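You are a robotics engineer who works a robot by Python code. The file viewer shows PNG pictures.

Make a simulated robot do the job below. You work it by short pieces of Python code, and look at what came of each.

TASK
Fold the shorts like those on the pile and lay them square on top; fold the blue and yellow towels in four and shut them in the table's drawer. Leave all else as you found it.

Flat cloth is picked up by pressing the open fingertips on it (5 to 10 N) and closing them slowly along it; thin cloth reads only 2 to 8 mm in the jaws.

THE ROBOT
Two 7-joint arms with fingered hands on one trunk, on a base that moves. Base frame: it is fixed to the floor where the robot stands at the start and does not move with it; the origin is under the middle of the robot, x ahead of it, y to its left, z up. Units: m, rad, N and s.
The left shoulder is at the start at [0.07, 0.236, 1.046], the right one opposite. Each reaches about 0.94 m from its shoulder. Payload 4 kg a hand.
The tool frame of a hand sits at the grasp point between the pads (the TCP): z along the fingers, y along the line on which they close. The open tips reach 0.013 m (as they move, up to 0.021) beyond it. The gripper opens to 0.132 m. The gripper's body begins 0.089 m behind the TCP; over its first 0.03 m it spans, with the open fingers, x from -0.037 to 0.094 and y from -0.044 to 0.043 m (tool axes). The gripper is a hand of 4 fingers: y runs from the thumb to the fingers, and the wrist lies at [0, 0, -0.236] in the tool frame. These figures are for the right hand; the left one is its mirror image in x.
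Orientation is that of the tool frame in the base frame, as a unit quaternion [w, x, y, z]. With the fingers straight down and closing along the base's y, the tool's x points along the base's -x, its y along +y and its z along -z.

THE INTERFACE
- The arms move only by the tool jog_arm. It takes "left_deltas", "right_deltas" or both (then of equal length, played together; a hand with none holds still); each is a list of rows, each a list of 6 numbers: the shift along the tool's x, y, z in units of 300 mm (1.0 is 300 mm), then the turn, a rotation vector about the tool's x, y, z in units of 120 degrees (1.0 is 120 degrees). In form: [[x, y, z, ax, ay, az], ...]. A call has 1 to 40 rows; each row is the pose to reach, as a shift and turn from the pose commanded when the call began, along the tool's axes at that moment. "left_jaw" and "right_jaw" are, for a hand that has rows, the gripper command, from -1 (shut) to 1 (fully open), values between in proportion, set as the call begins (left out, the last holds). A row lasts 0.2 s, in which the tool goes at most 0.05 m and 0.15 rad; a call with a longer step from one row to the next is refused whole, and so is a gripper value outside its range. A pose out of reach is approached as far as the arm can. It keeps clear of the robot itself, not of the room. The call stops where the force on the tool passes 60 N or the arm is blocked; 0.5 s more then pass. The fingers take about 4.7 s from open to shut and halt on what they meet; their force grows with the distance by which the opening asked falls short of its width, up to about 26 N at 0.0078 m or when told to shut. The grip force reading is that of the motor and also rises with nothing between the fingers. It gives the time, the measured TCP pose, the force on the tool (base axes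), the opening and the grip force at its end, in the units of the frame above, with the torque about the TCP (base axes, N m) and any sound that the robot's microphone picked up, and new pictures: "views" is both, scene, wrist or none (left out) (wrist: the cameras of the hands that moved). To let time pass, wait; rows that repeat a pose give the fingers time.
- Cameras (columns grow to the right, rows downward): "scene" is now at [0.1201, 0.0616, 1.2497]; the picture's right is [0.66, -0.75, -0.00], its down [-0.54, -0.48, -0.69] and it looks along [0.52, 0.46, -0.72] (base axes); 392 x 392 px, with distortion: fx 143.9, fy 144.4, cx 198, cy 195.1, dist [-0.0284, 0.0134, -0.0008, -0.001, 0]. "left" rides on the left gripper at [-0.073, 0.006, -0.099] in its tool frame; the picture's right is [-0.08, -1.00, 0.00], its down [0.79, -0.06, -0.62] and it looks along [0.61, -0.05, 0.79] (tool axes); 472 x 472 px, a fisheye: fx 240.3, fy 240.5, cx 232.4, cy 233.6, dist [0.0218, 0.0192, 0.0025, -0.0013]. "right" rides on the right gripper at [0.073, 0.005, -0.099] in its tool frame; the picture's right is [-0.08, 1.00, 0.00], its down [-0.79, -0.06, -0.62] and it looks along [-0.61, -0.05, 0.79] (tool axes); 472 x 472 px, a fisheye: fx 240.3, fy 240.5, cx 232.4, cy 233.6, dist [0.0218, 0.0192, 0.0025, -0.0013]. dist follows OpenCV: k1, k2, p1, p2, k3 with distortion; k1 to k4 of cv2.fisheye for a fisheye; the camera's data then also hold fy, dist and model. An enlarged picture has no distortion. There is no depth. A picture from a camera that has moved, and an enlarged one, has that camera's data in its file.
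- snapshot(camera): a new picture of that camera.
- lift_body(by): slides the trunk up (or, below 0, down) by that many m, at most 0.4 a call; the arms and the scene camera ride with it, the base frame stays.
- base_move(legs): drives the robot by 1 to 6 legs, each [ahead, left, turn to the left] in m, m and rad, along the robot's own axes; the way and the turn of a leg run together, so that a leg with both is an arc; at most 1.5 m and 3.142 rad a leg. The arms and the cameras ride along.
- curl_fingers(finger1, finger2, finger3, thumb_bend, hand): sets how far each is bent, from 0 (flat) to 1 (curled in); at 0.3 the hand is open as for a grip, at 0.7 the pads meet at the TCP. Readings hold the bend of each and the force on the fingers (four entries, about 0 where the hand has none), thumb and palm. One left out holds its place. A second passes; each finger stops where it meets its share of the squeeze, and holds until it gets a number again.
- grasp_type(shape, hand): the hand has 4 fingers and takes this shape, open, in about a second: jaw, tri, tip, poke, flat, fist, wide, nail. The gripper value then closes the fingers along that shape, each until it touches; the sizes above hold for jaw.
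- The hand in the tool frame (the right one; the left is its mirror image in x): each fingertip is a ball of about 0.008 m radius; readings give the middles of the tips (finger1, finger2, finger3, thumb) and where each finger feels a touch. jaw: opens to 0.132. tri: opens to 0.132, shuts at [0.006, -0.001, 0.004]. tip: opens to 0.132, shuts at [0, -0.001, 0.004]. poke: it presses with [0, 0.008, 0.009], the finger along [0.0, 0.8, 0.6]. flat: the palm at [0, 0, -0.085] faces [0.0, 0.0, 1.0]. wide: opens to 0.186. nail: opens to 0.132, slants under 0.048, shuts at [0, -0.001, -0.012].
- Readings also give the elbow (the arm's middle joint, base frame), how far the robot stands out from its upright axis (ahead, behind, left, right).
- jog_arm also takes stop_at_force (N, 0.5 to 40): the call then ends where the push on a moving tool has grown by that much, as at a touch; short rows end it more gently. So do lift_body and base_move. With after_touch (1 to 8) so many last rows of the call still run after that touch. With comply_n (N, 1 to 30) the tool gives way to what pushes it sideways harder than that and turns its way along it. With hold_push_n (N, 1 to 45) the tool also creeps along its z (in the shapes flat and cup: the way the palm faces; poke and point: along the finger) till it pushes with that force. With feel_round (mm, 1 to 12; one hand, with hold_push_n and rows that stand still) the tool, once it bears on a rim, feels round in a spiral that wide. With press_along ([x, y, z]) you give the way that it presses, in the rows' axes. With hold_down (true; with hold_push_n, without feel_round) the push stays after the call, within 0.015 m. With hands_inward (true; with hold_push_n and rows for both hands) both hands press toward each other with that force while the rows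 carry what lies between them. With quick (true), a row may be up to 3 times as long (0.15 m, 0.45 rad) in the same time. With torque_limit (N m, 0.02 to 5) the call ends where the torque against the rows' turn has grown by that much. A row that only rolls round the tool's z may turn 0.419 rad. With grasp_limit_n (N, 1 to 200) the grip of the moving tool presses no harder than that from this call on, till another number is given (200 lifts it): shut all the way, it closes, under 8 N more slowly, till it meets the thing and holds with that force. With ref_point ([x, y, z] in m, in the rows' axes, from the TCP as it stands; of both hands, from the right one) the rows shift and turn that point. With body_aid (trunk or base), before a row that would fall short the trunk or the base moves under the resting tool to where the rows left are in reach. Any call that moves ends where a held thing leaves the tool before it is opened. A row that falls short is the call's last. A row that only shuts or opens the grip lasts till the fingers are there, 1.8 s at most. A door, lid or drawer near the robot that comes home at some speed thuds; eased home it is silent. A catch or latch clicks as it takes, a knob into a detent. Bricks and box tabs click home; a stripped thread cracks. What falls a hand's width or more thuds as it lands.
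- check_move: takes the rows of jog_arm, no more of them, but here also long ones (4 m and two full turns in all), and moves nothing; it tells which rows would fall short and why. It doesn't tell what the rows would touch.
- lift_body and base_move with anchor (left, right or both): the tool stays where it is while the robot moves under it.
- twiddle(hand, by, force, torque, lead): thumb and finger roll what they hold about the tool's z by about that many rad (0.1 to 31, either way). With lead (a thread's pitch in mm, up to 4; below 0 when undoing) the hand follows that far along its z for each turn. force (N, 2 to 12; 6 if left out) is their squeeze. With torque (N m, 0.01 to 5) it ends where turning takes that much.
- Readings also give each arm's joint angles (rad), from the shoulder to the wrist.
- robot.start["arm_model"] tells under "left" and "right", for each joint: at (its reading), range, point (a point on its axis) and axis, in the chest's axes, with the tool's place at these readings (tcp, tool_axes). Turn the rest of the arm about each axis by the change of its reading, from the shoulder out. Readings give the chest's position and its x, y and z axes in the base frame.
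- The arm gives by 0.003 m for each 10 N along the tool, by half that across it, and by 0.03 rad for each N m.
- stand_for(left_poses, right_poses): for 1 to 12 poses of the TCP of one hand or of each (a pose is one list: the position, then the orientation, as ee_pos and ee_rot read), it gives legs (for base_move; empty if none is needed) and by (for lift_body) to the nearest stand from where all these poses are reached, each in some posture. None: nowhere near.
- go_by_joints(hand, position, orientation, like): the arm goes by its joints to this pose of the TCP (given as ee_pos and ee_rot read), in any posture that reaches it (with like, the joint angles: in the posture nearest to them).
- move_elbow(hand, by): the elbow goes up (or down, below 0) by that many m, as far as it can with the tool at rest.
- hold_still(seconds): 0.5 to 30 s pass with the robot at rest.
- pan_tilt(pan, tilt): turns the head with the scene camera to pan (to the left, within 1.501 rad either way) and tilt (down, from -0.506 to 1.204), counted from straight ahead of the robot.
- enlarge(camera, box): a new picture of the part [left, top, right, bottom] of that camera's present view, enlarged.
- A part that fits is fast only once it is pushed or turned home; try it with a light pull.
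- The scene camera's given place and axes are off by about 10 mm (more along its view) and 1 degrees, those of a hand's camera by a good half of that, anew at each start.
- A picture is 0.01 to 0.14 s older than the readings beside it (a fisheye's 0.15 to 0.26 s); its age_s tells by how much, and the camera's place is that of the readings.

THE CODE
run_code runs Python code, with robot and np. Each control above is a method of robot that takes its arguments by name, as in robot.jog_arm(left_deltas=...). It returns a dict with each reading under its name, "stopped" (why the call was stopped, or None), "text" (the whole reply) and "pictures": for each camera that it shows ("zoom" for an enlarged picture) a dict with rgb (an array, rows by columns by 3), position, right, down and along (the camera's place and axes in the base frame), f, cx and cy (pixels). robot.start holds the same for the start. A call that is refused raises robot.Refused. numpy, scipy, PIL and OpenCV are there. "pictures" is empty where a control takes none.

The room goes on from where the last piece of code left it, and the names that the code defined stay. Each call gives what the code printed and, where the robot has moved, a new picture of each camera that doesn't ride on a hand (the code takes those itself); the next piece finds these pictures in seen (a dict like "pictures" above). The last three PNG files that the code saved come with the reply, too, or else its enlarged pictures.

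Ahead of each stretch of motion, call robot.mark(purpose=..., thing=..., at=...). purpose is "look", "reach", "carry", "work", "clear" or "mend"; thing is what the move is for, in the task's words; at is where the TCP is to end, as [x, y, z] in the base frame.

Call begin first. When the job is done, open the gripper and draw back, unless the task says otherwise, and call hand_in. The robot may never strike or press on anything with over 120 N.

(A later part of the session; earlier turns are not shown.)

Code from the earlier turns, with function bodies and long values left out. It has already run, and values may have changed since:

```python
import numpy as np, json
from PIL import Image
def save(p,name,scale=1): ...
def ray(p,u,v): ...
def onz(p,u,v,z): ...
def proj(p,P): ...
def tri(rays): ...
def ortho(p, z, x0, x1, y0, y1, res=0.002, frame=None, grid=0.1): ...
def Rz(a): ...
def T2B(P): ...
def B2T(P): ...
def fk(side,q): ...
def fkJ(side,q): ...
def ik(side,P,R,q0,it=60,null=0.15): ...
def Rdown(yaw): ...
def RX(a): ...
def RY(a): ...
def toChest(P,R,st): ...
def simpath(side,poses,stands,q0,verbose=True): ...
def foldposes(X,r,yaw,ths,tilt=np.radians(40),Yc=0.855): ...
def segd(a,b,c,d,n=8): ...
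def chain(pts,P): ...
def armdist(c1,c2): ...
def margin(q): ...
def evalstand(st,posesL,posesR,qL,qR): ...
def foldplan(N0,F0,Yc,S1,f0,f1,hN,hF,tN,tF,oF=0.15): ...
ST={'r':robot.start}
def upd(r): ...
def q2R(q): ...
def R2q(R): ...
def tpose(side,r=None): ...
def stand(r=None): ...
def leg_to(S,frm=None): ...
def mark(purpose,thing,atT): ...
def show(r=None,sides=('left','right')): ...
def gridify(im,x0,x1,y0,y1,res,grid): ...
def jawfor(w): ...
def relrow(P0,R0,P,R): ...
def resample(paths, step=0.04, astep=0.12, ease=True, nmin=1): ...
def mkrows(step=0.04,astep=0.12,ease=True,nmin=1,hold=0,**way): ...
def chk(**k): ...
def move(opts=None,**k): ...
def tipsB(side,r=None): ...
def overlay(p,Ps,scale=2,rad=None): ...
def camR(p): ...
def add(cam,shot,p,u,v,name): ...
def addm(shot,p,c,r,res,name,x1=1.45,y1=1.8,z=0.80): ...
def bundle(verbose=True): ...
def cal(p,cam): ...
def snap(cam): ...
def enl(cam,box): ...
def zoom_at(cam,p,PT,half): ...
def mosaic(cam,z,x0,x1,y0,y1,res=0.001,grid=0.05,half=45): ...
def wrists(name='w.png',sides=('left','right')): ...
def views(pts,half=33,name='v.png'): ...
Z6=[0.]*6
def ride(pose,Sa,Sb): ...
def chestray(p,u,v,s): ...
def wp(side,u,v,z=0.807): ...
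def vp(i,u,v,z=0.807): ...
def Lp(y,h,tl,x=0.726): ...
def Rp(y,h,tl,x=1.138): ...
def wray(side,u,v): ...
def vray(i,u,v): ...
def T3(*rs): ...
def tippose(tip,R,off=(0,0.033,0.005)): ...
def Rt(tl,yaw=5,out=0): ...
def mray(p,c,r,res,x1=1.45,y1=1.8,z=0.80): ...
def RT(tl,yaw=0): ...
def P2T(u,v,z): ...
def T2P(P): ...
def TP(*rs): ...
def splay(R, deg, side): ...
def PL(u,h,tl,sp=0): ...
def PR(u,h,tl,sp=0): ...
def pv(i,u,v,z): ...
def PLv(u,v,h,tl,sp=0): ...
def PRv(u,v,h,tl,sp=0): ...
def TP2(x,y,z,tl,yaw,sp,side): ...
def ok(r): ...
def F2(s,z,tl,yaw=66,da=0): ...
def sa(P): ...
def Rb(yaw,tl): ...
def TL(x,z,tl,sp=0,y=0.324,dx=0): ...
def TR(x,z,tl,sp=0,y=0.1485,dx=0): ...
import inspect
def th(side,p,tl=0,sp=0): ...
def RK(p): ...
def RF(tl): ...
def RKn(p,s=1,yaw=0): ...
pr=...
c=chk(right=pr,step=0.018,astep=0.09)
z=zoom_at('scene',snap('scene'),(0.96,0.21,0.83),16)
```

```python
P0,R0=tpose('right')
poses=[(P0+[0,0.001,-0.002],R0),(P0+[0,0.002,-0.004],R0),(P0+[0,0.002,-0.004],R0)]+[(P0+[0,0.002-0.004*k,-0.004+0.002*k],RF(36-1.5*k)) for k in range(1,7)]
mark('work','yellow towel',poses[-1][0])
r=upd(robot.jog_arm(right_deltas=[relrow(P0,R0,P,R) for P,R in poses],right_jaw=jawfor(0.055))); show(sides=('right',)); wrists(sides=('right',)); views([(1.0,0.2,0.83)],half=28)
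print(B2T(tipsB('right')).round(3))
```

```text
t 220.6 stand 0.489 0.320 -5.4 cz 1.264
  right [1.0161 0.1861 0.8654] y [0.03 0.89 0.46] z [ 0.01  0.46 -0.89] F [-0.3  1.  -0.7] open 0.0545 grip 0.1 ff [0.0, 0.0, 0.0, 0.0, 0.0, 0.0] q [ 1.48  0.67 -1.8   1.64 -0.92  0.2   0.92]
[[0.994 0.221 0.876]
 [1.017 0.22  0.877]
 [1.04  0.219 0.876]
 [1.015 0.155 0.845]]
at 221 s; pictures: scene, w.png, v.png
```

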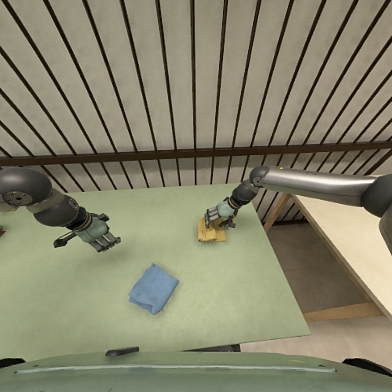

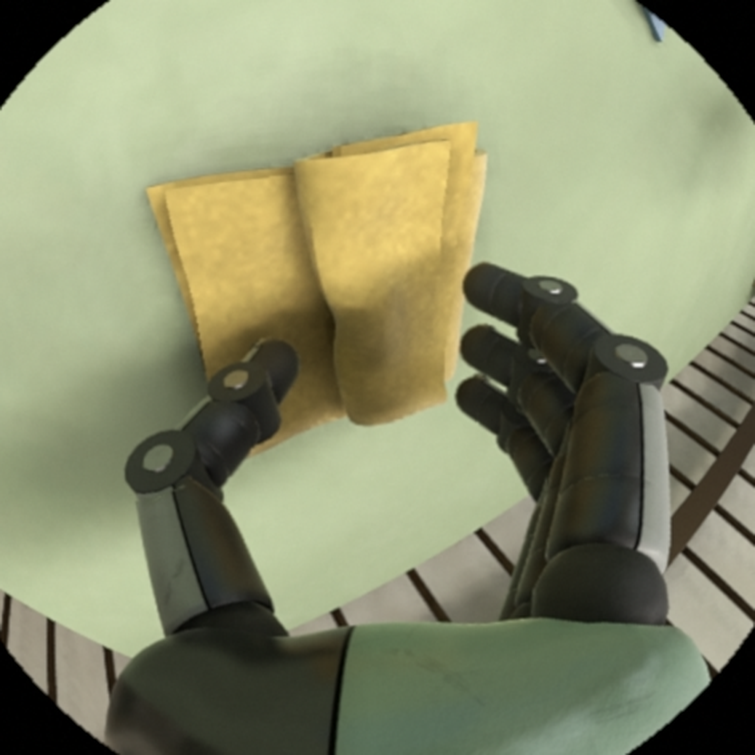

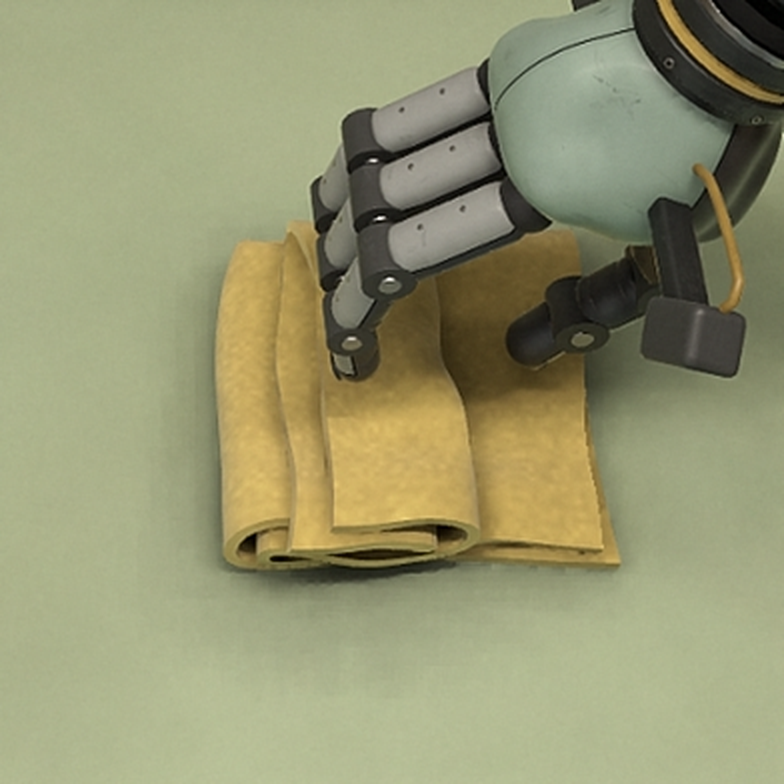

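```python
def multi(items,name='z.png',size=760):
    zs=[]
    for cam,P,half in items:
        zs.append(zoom_at(cam,snap(cam),P,half))
    ST['m']=zs; ST['ms']=size
    Image.fromarray(np.hstack([np.array(Image.fromarray(z['rgb']).resize((size,size),Image.LANCZOS)) for z in zs])).save(name)
multi([('scene',(0.96,0.22,0.83),14),('right',(0.96,0.22,0.83),70)],'z.png')
m1=ST['m']
multi([('scene',(1.07,0.22,0.83),14),('left',(1.03,0.24,0.83),30)],'z2.png')
m2=ST['m']
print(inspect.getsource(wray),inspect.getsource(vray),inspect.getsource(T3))
```

```text
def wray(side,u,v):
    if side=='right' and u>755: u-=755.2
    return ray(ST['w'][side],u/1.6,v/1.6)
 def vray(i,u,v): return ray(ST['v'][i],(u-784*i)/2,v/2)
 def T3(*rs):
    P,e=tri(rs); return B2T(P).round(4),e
at 221 s; pictures: z.png, z2.png
```

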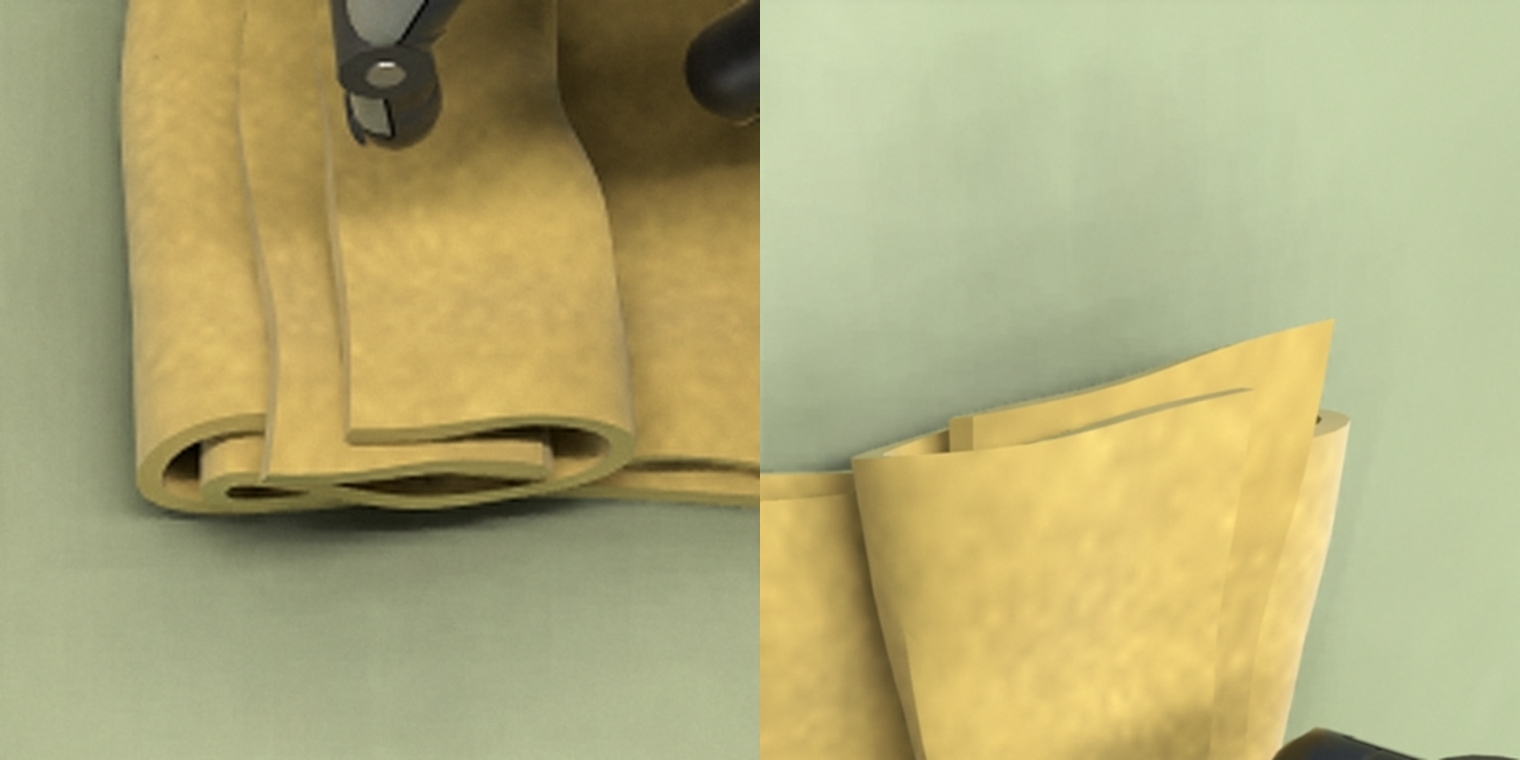

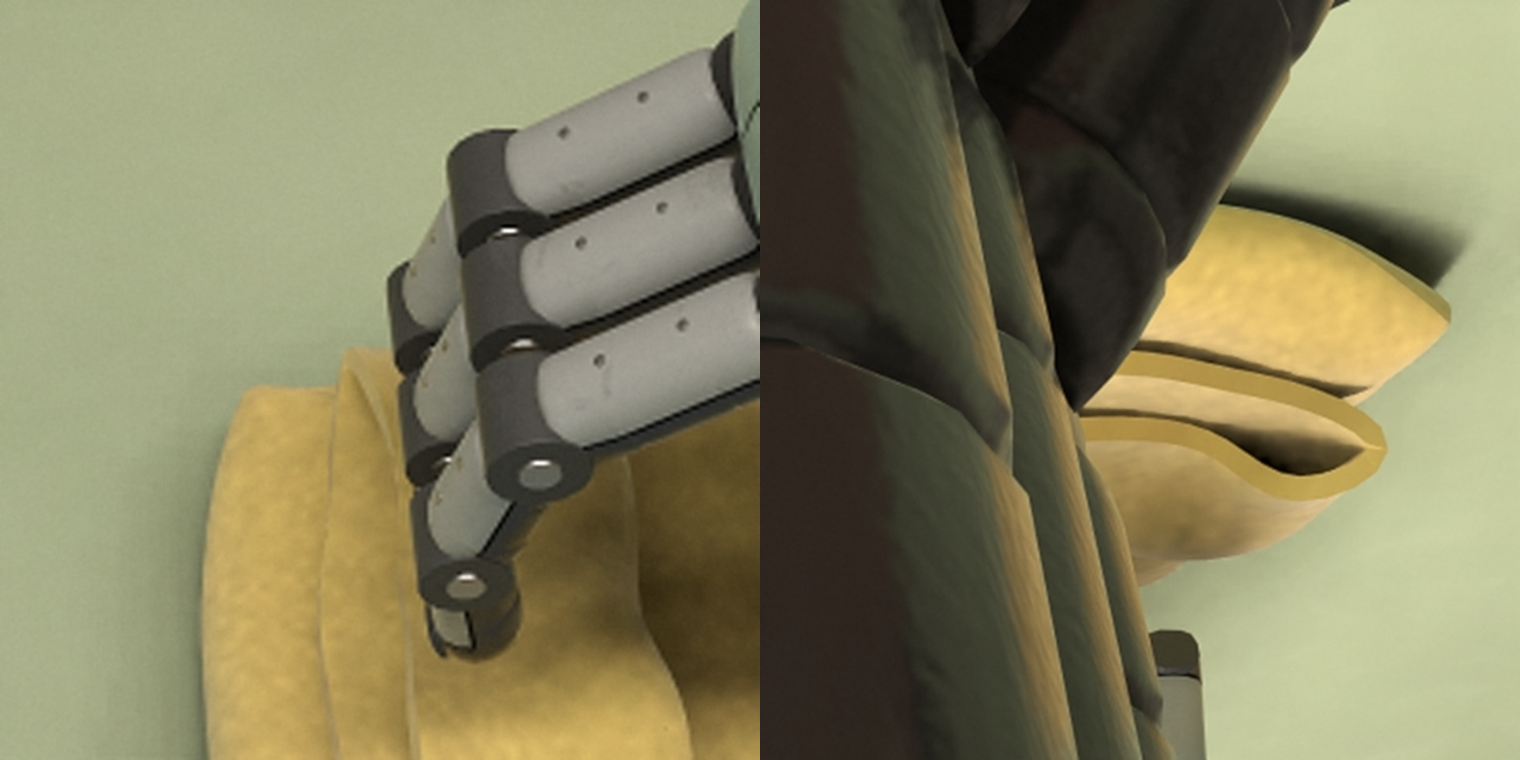

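```python
def mr(m,i,u,v,size=760):
    W=m[i]['rgb'].shape[0]; return ray(m[i],(u-size*i)*W/size,v*W/size)
def mz(m,i,u,v,z,size=760):
    W=m[i]['rgb'].shape[0]; return B2T(onz(m[i],(u-size*i)*W/size,v*W/size,z)).round(3)
print('tail low near',T3(mr(m1,0,266,474),mr(m1,1,1333,320)))
print('tail up near',T3(mr(m1,0,350,430),mr(m1,1,1250,390)))
print('fold near',T3(mr(m1,0,138,478),mr(m1,1,1349,425)))
print('inner crease',T3(mr(m1,0,545,455),mr(m1,1,955,420)))
print('U outer',T3(mr(m1,0,634,440),mr(m1,1,853,460)))
print('tail far',T3(mr(m2,0,345,352),mr(m2,1,1385,450)))
print('fold far',T3(mr(m2,0,245,392),mr(m2,1,1448,320)))
for u,v in [(1085,412),(1140,355),(1250,375),(1330,405)]: print('left cam pts at Y=.236:',end=' '); o,d=mr(m2,1,u,v); o=B2T(o);d=B2T(d); print((o+d*(0.236-o[1])/d[1]).round(3))
for u,v in [(1140,340),(1250,365),(1340,390),(1220,205),(1330,235)]: print('body at Y=.245:',end=' '); o,d=mr(m2,1,u,v); o=B2T(o);d=B2T(d); print((o+d*(0.245-o[1])/d[1]).round(3))
print('tail edge',[mz(m2,0,u,v,0.833) for u,v in [(345,750),(322,620),(332,500),(336,400)]])
print('fold edge',[mz(m2,0,u,v,0.82) for u,v in [(208,750),(202,620),(213,500),(245,392)]])
```

```text
tail low near (array([0.9449, 0.2464, 0.8412]), [0.0019, 0.0019])
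tail up near (array([0.9508, 0.2315, 0.8429]), [0.002, 0.002])
fold near (array([0.9587, 0.2675, 0.8217]), [0.0044, 0.0044])
inner crease (array([0.9509, 0.1963, 0.8253]), [0.0008, 0.0008])
U outer (array([0.9528, 0.1807, 0.8251]), [0.0013, 0.0013])
tail far (array([1.0737, 0.2317, 0.8408]), [0.0008, 0.0008])
fold far (array([1.0784, 0.2503, 0.8235]), [0.0009, 0.0009])
left cam pts at Y=.236: [1.016 0.236 0.839]
left cam pts at Y=.236: [1.025 0.236 0.828]
left cam pts at Y=.236: [1.046 0.236 0.831]
left cam pts at Y=.236: [1.062 0.236 0.835]
body at Y=.245: [1.022 0.245 0.83 ]
body at Y=.245: [1.042 0.245 0.833]
body at Y=.245: [1.059 0.245 0.837]
body at Y=.245: [1.036 0.245 0.802]
body at Y=.245: [1.058 0.245 0.806]
tail edge [array([0.992, 0.24 , 0.833]), array([1.019, 0.242, 0.833]), array([1.045, 0.237, 0.833]), array([1.067, 0.234, 0.833])]
fold edge [array([1.002, 0.264, 0.82 ]), array([1.029, 0.263, 0.82 ]), array([1.055, 0.258, 0.82 ]), array([1.08, 0.25, 0.82])]
at 221 s; pictures: none, as the robot has not moved
```

```python
TP=np.array(ST['r']['right_fingertips']); print(TP)
OF3=TP[2].copy()
def f3(p,tl=-15): return tippose(p,RF(tl),OF3)
pr=[f3((1.015,0.232,0.882),12),f3((0.968,0.258,0.862),-6),f3((0.948,0.266,0.838)),f3((0.948,0.260,0.825))]
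for P,R in pr: print(P.round(3),(P+R@TP[3]).round(3))
c=chk(right=pr,step=0.02,astep=0.12)
if 'every row' in c['text']:
    mark('mend','yellow towel',pr[-1][0])
    move(right=pr,step=0.02,astep=0.12); show(sides=('right',)); wrists(sides=('right',)); multi([('scene',(0.97,0.22,0.83),20),('right',(0.96,0.235,0.83),70)])
    print(B2T(tipsB('right')).round(3))
```

```text
[[ 0.0234  0.0354  0.0062]
 [ 0.0002  0.0357  0.0055]
 [-0.0232  0.0352  0.0061]
 [ 0.     -0.0368  0.0036]]
[0.991 0.197 0.881] [0.99  0.162 0.869]
[0.944 0.224 0.872] [0.943 0.187 0.872]
[0.924 0.234 0.853] [0.923 0.198 0.859]
[0.924 0.228 0.84 ] [0.923 0.192 0.846]
every row is in reach
right fingertips at the last pose, as now bent (base frame): [[0.764, 0.547, 0.825], [0.786, 0.553, 0.826], [0.808, 0.56, 0.825], [0.807, 0.487, 0.846]]
t 223.1 stand 0.489 0.320 -5.4 cz 1.264
  right [0.9236 0.2291 0.8398] y [ 0.03  0.97 -0.26] z [-0.01 -0.26 -0.97] F [ 0.4 -0.1  0.2] open 0.0547 grip 0.0 ff [0.0, 0.0, 0.1, 0.0, 0.0, 0.1] q [ 1.74 -0.02 -2.17  1.71 -1.22  0.1   1.62]
[[0.901 0.262 0.825]
 [0.924 0.262 0.825]
 [0.948 0.261 0.825]
 [0.923 0.193 0.846]]
at 223 s; pictures: scene, w.png, z.png
```

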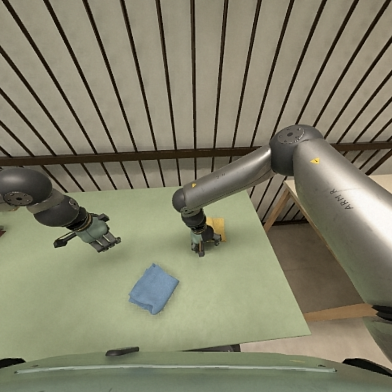

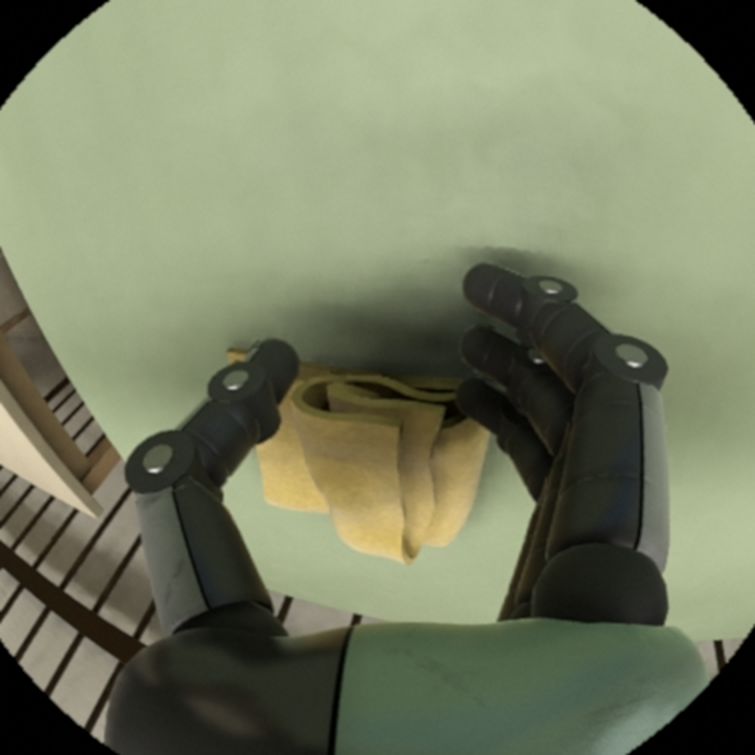

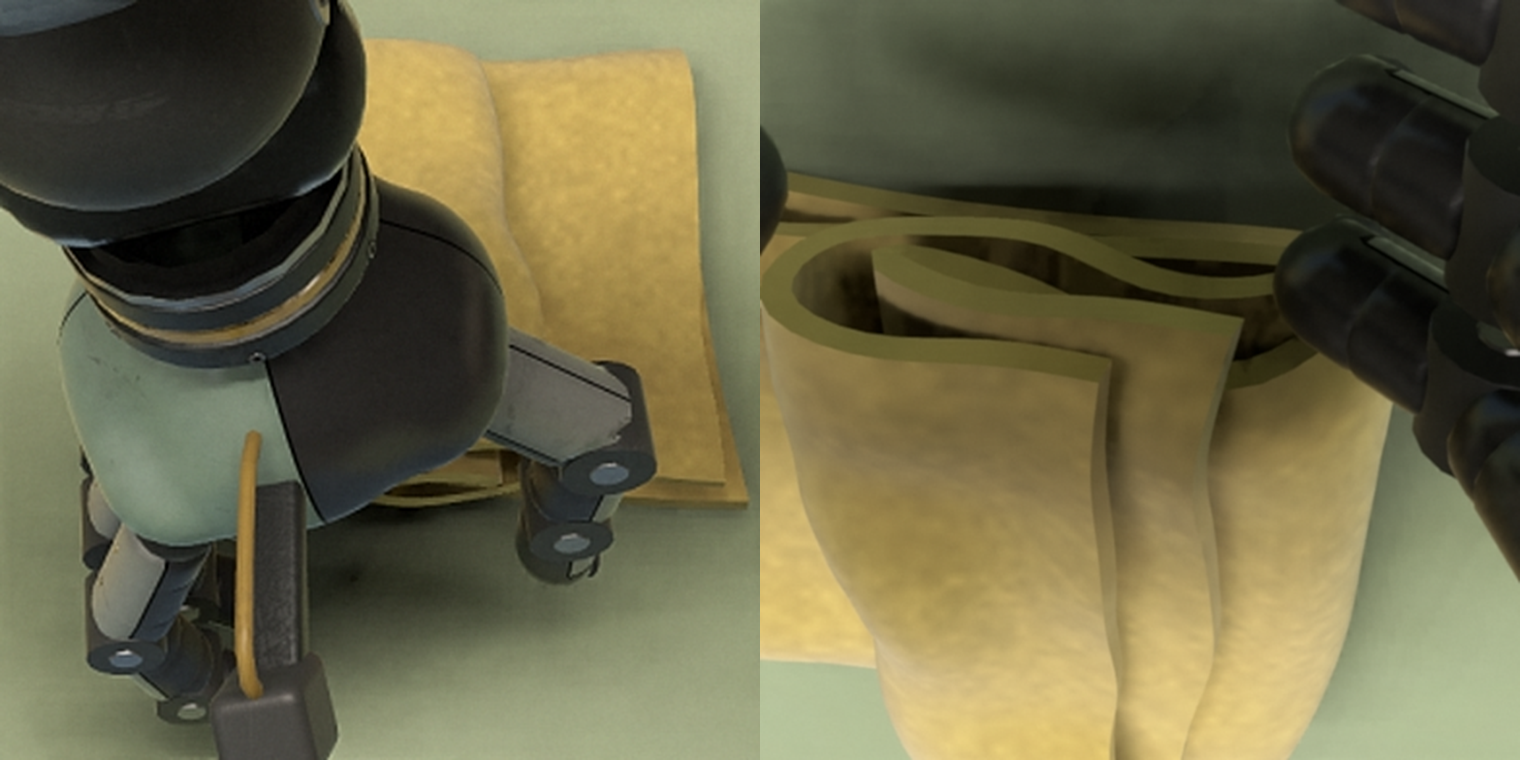

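```python
m3=ST['m']
print('tail low near',T3(mr(m3,1,1238,335),mr(m1,1,1333,320)), T3(mr(m3,1,1238,335),mr(m1,1,1333,320),mr(m1,0,266,474)))
print('tail up near',T3(mr(m3,1,1103,378),mr(m1,1,1250,390)))
print('inner crease',T3(mr(m3,1,874,258),mr(m1,1,952,418)))
def atX(m,i,u,v,X):
    o,d=mr(m,i,u,v); o=B2T(o);d=B2T(d); return (o+d*(X-o[0])/d[0]).round(3)
print('outer loop top',atX(m3,1,1228,388,0.959),atX(m3,1,1320,355,0.959))
print('ball',atX(m3,1,1330,287,0.948))
```

```text
tail low near (array([0.9465, 0.2507, 0.8374]), [0.0006, 0.0006]) (array([0.9453, 0.2485, 0.8388]), [0.0022, 0.0018, 0.0031])
tail up near (array([0.9528, 0.2349, 0.8401]), [0.0002, 0.0002])
inner crease (array([0.952 , 0.1982, 0.8222]), [0.0007, 0.0007])
outer loop top [0.959 0.249 0.833] [0.959 0.26  0.826]
ball [0.948 0.26  0.825]
at 223 s; pictures: none, as the robot has not moved
```

```python
pr=[f3((0.9485,0.254,0.8225)),f3((0.949,0.246,0.823)),f3((0.9505,0.241,0.833)),f3((0.955,0.235,0.843)),f3((0.975,0.228,0.848))]
mark('mend','yellow towel',pr[-1][0])
move(right=pr,step=0.007); show(sides=('right',)); wrists(sides=('right',)); multi([('scene',(0.99,0.22,0.83),20),('right',(0.97,0.22,0.83),80)])
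```

```text
t 225.6 stand 0.489 0.320 -5.4 cz 1.264
  right [0.9508 0.1955 0.8632] y [ 0.03  0.97 -0.26] z [-0.01 -0.26 -0.97] F [-0.1 -0.5  0.1] open 0.0547 grip 0.1 ff [0.1, 0.1, 0.0, 0.0, 0.0, 0.1] q [ 1.79  0.06 -2.17  1.71 -1.23  0.13  1.52]
at 226 s; pictures: scene, w.png, z.png
```

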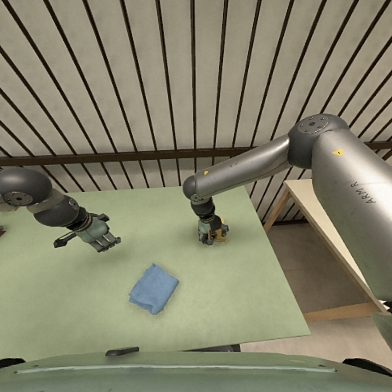

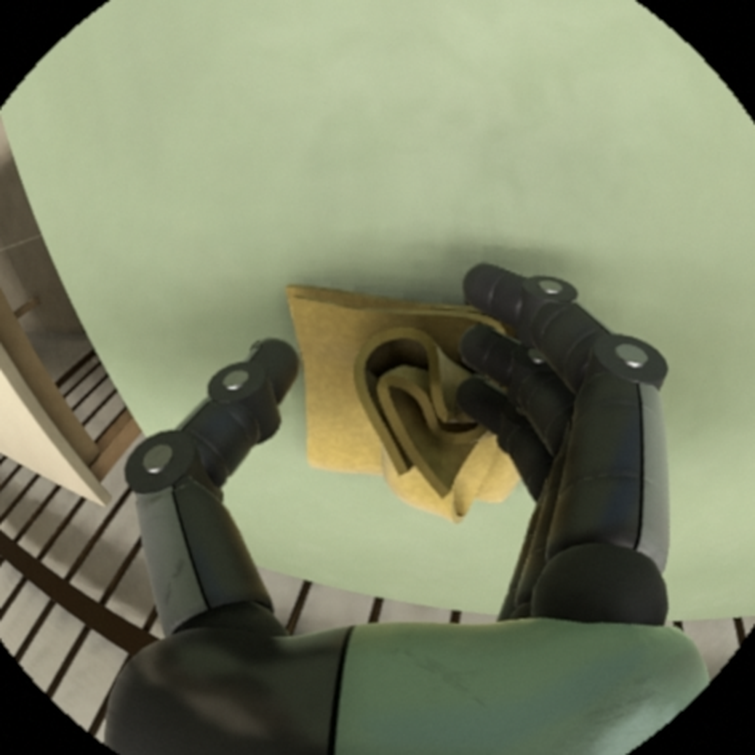

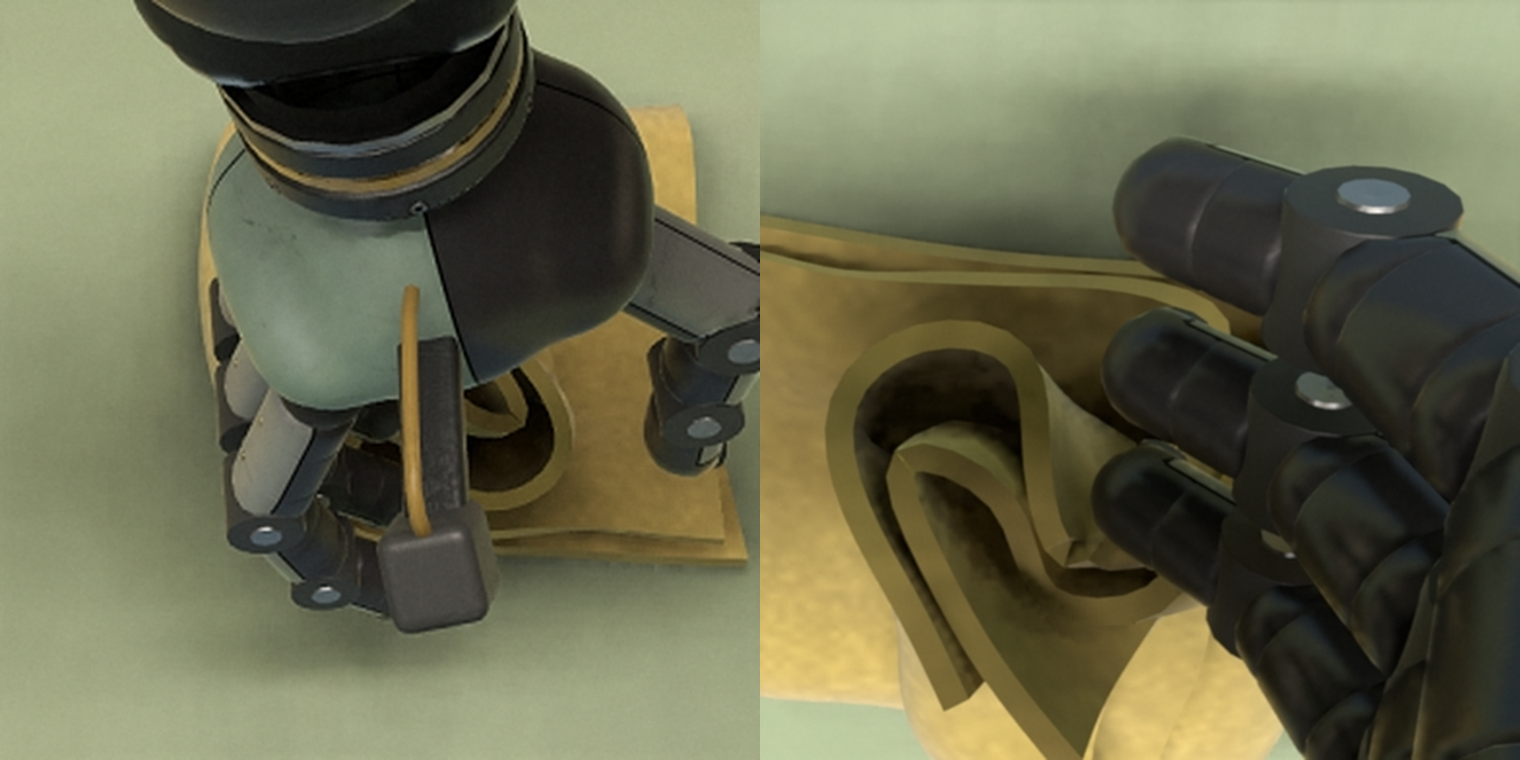

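```python
pr=[f3((0.961,0.227,0.849)),f3((0.953,0.222,0.856)),f3((0.953,0.216,0.865))]
mark('mend','yellow towel',pr[-1][0])
move(right=pr,step=0.007); show(sides=('right',)); wrists(sides=('right',)); multi([('scene',(0.99,0.22,0.83),20),('right',(0.97,0.21,0.84),80)])
```

```text
t 227.5 stand 0.489 0.320 -5.4 cz 1.264
  right [0.9294 0.1841 0.8798] y [ 0.03  0.96 -0.26] z [-0.   -0.26 -0.97] F [ 0.1 -0.3  0.1] open 0.0547 grip 0.1 ff [0.0, 0.1, 0.0, 0.1, 0.1, 0.1] q [ 1.83  0.11 -2.16  1.84 -1.24  0.12  1.59]
at 228 s; pictures: scene, w.png, z.png
```

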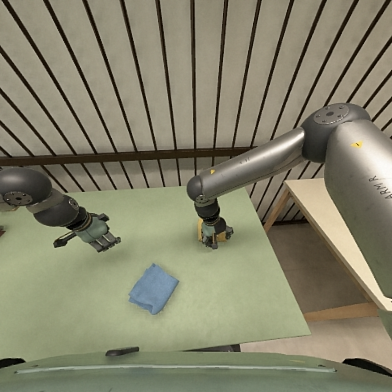

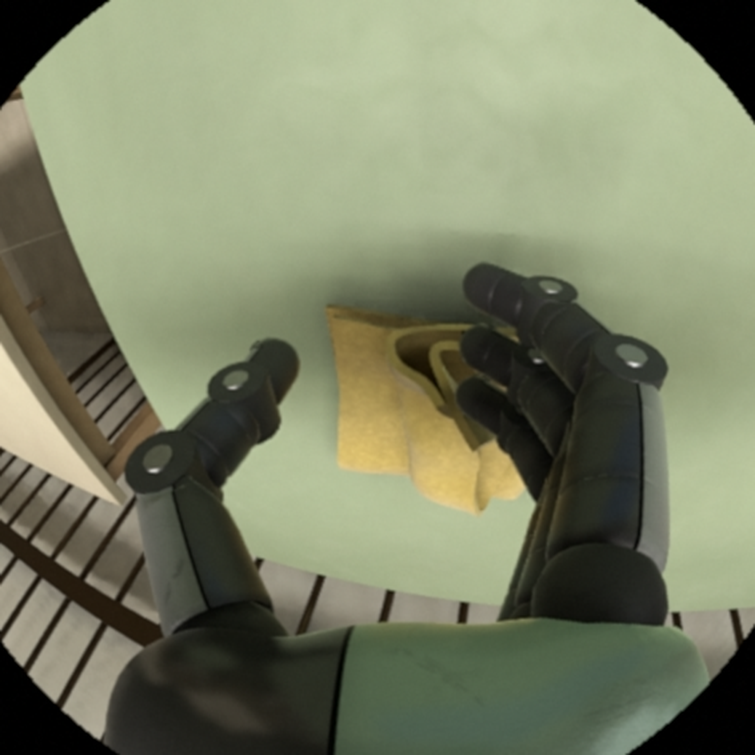

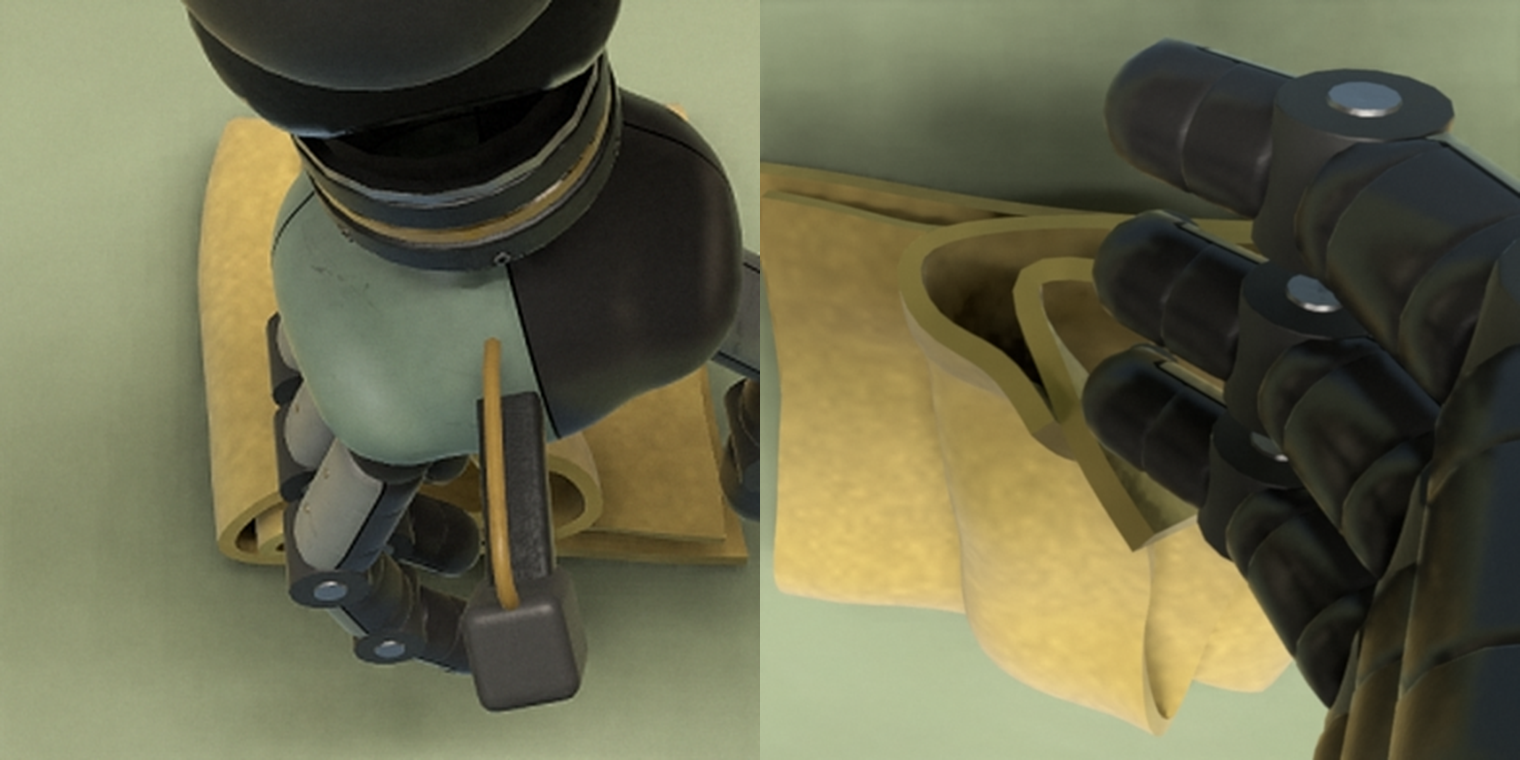

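```python
pr=[f3((0.958,0.210,0.857)),f3((0.969,0.199,0.852)),f3((0.992,0.189,0.852))]
mark('mend','yellow towel',pr[-1][0])
move(right=pr,step=0.009); show(sides=('right',)); wrists(sides=('right',)); multi([('scene',(0.99,0.20,0.83),22),('right',(0.99,0.19,0.84),90)])
```

```text
t 229.4 stand 0.489 0.320 -5.4 cz 1.264
  right [0.9674 0.1575 0.8666] y [ 0.03  0.97 -0.26] z [-0.01 -0.26 -0.97] F [-0.  -0.4  0.3] open 0.0547 grip 0.0 ff [0.1, 0.0, 0.0, 0.1, 0.0, 0.0] q [ 1.81  0.15 -2.21  1.72 -1.2   0.12  1.44]
at 229 s; pictures: scene, w.png, z.png
```

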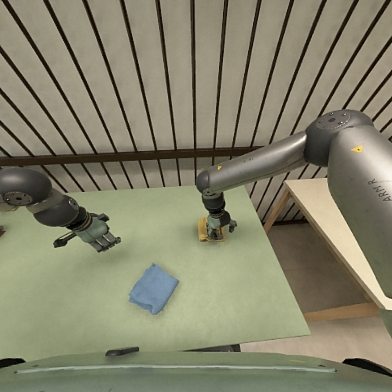

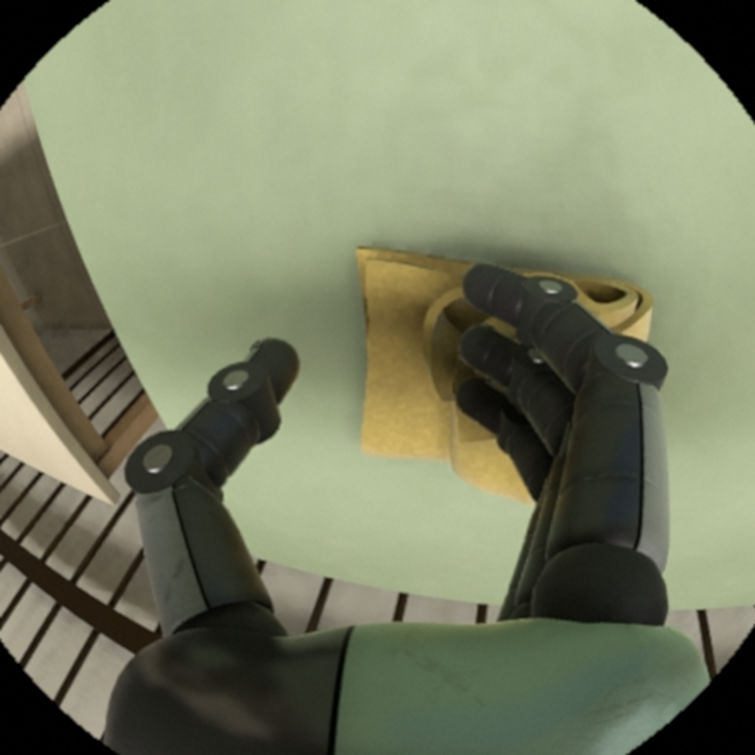

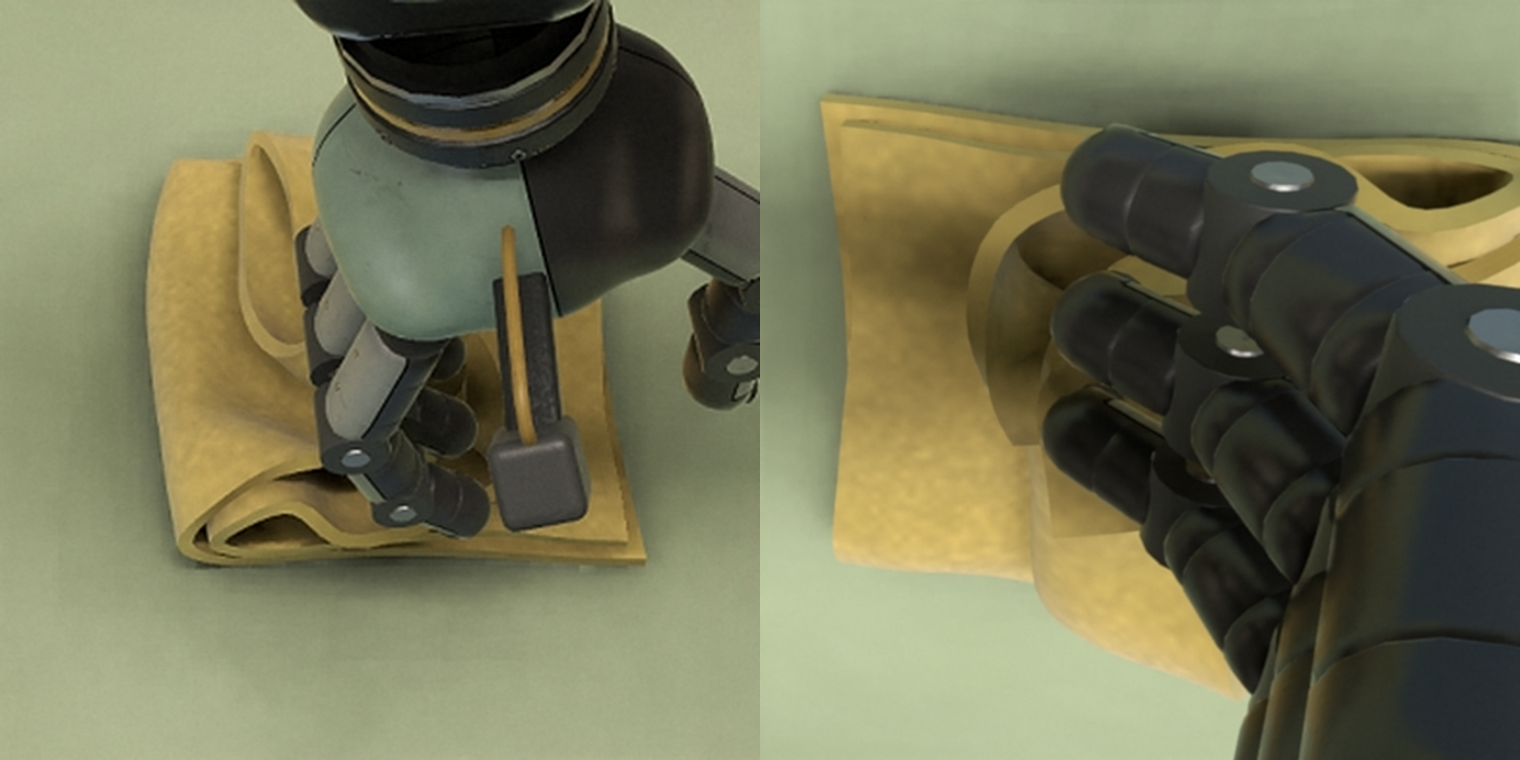

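```python
pr=[f3((0.984,0.176,0.852)),f3((0.974,0.160,0.848)),f3((0.969,0.148,0.843))]
mark('mend','yellow towel',pr[-1][0])
move(right=pr,step=0.009); show(sides=('right',)); wrists(sides=('right',)); multi([('scene',(0.99,0.19,0.83),22),('right',(0.99,0.17,0.84),110)])
```

```text
t 231.4 stand 0.489 0.320 -5.4 cz 1.264
  right [0.9452 0.1163 0.8581] y [ 0.02  0.97 -0.26] z [-0.01 -0.26 -0.97] F [ 0.4 -0.4  0.6] open 0.0547 grip 0.0 ff [0.0, 0.0, 0.0, 0.0, 0.1, 0.1] q [ 1.82  0.25 -2.26  1.83 -1.17  0.06  1.44]
at 231 s; pictures: scene, w.png, z.png
```

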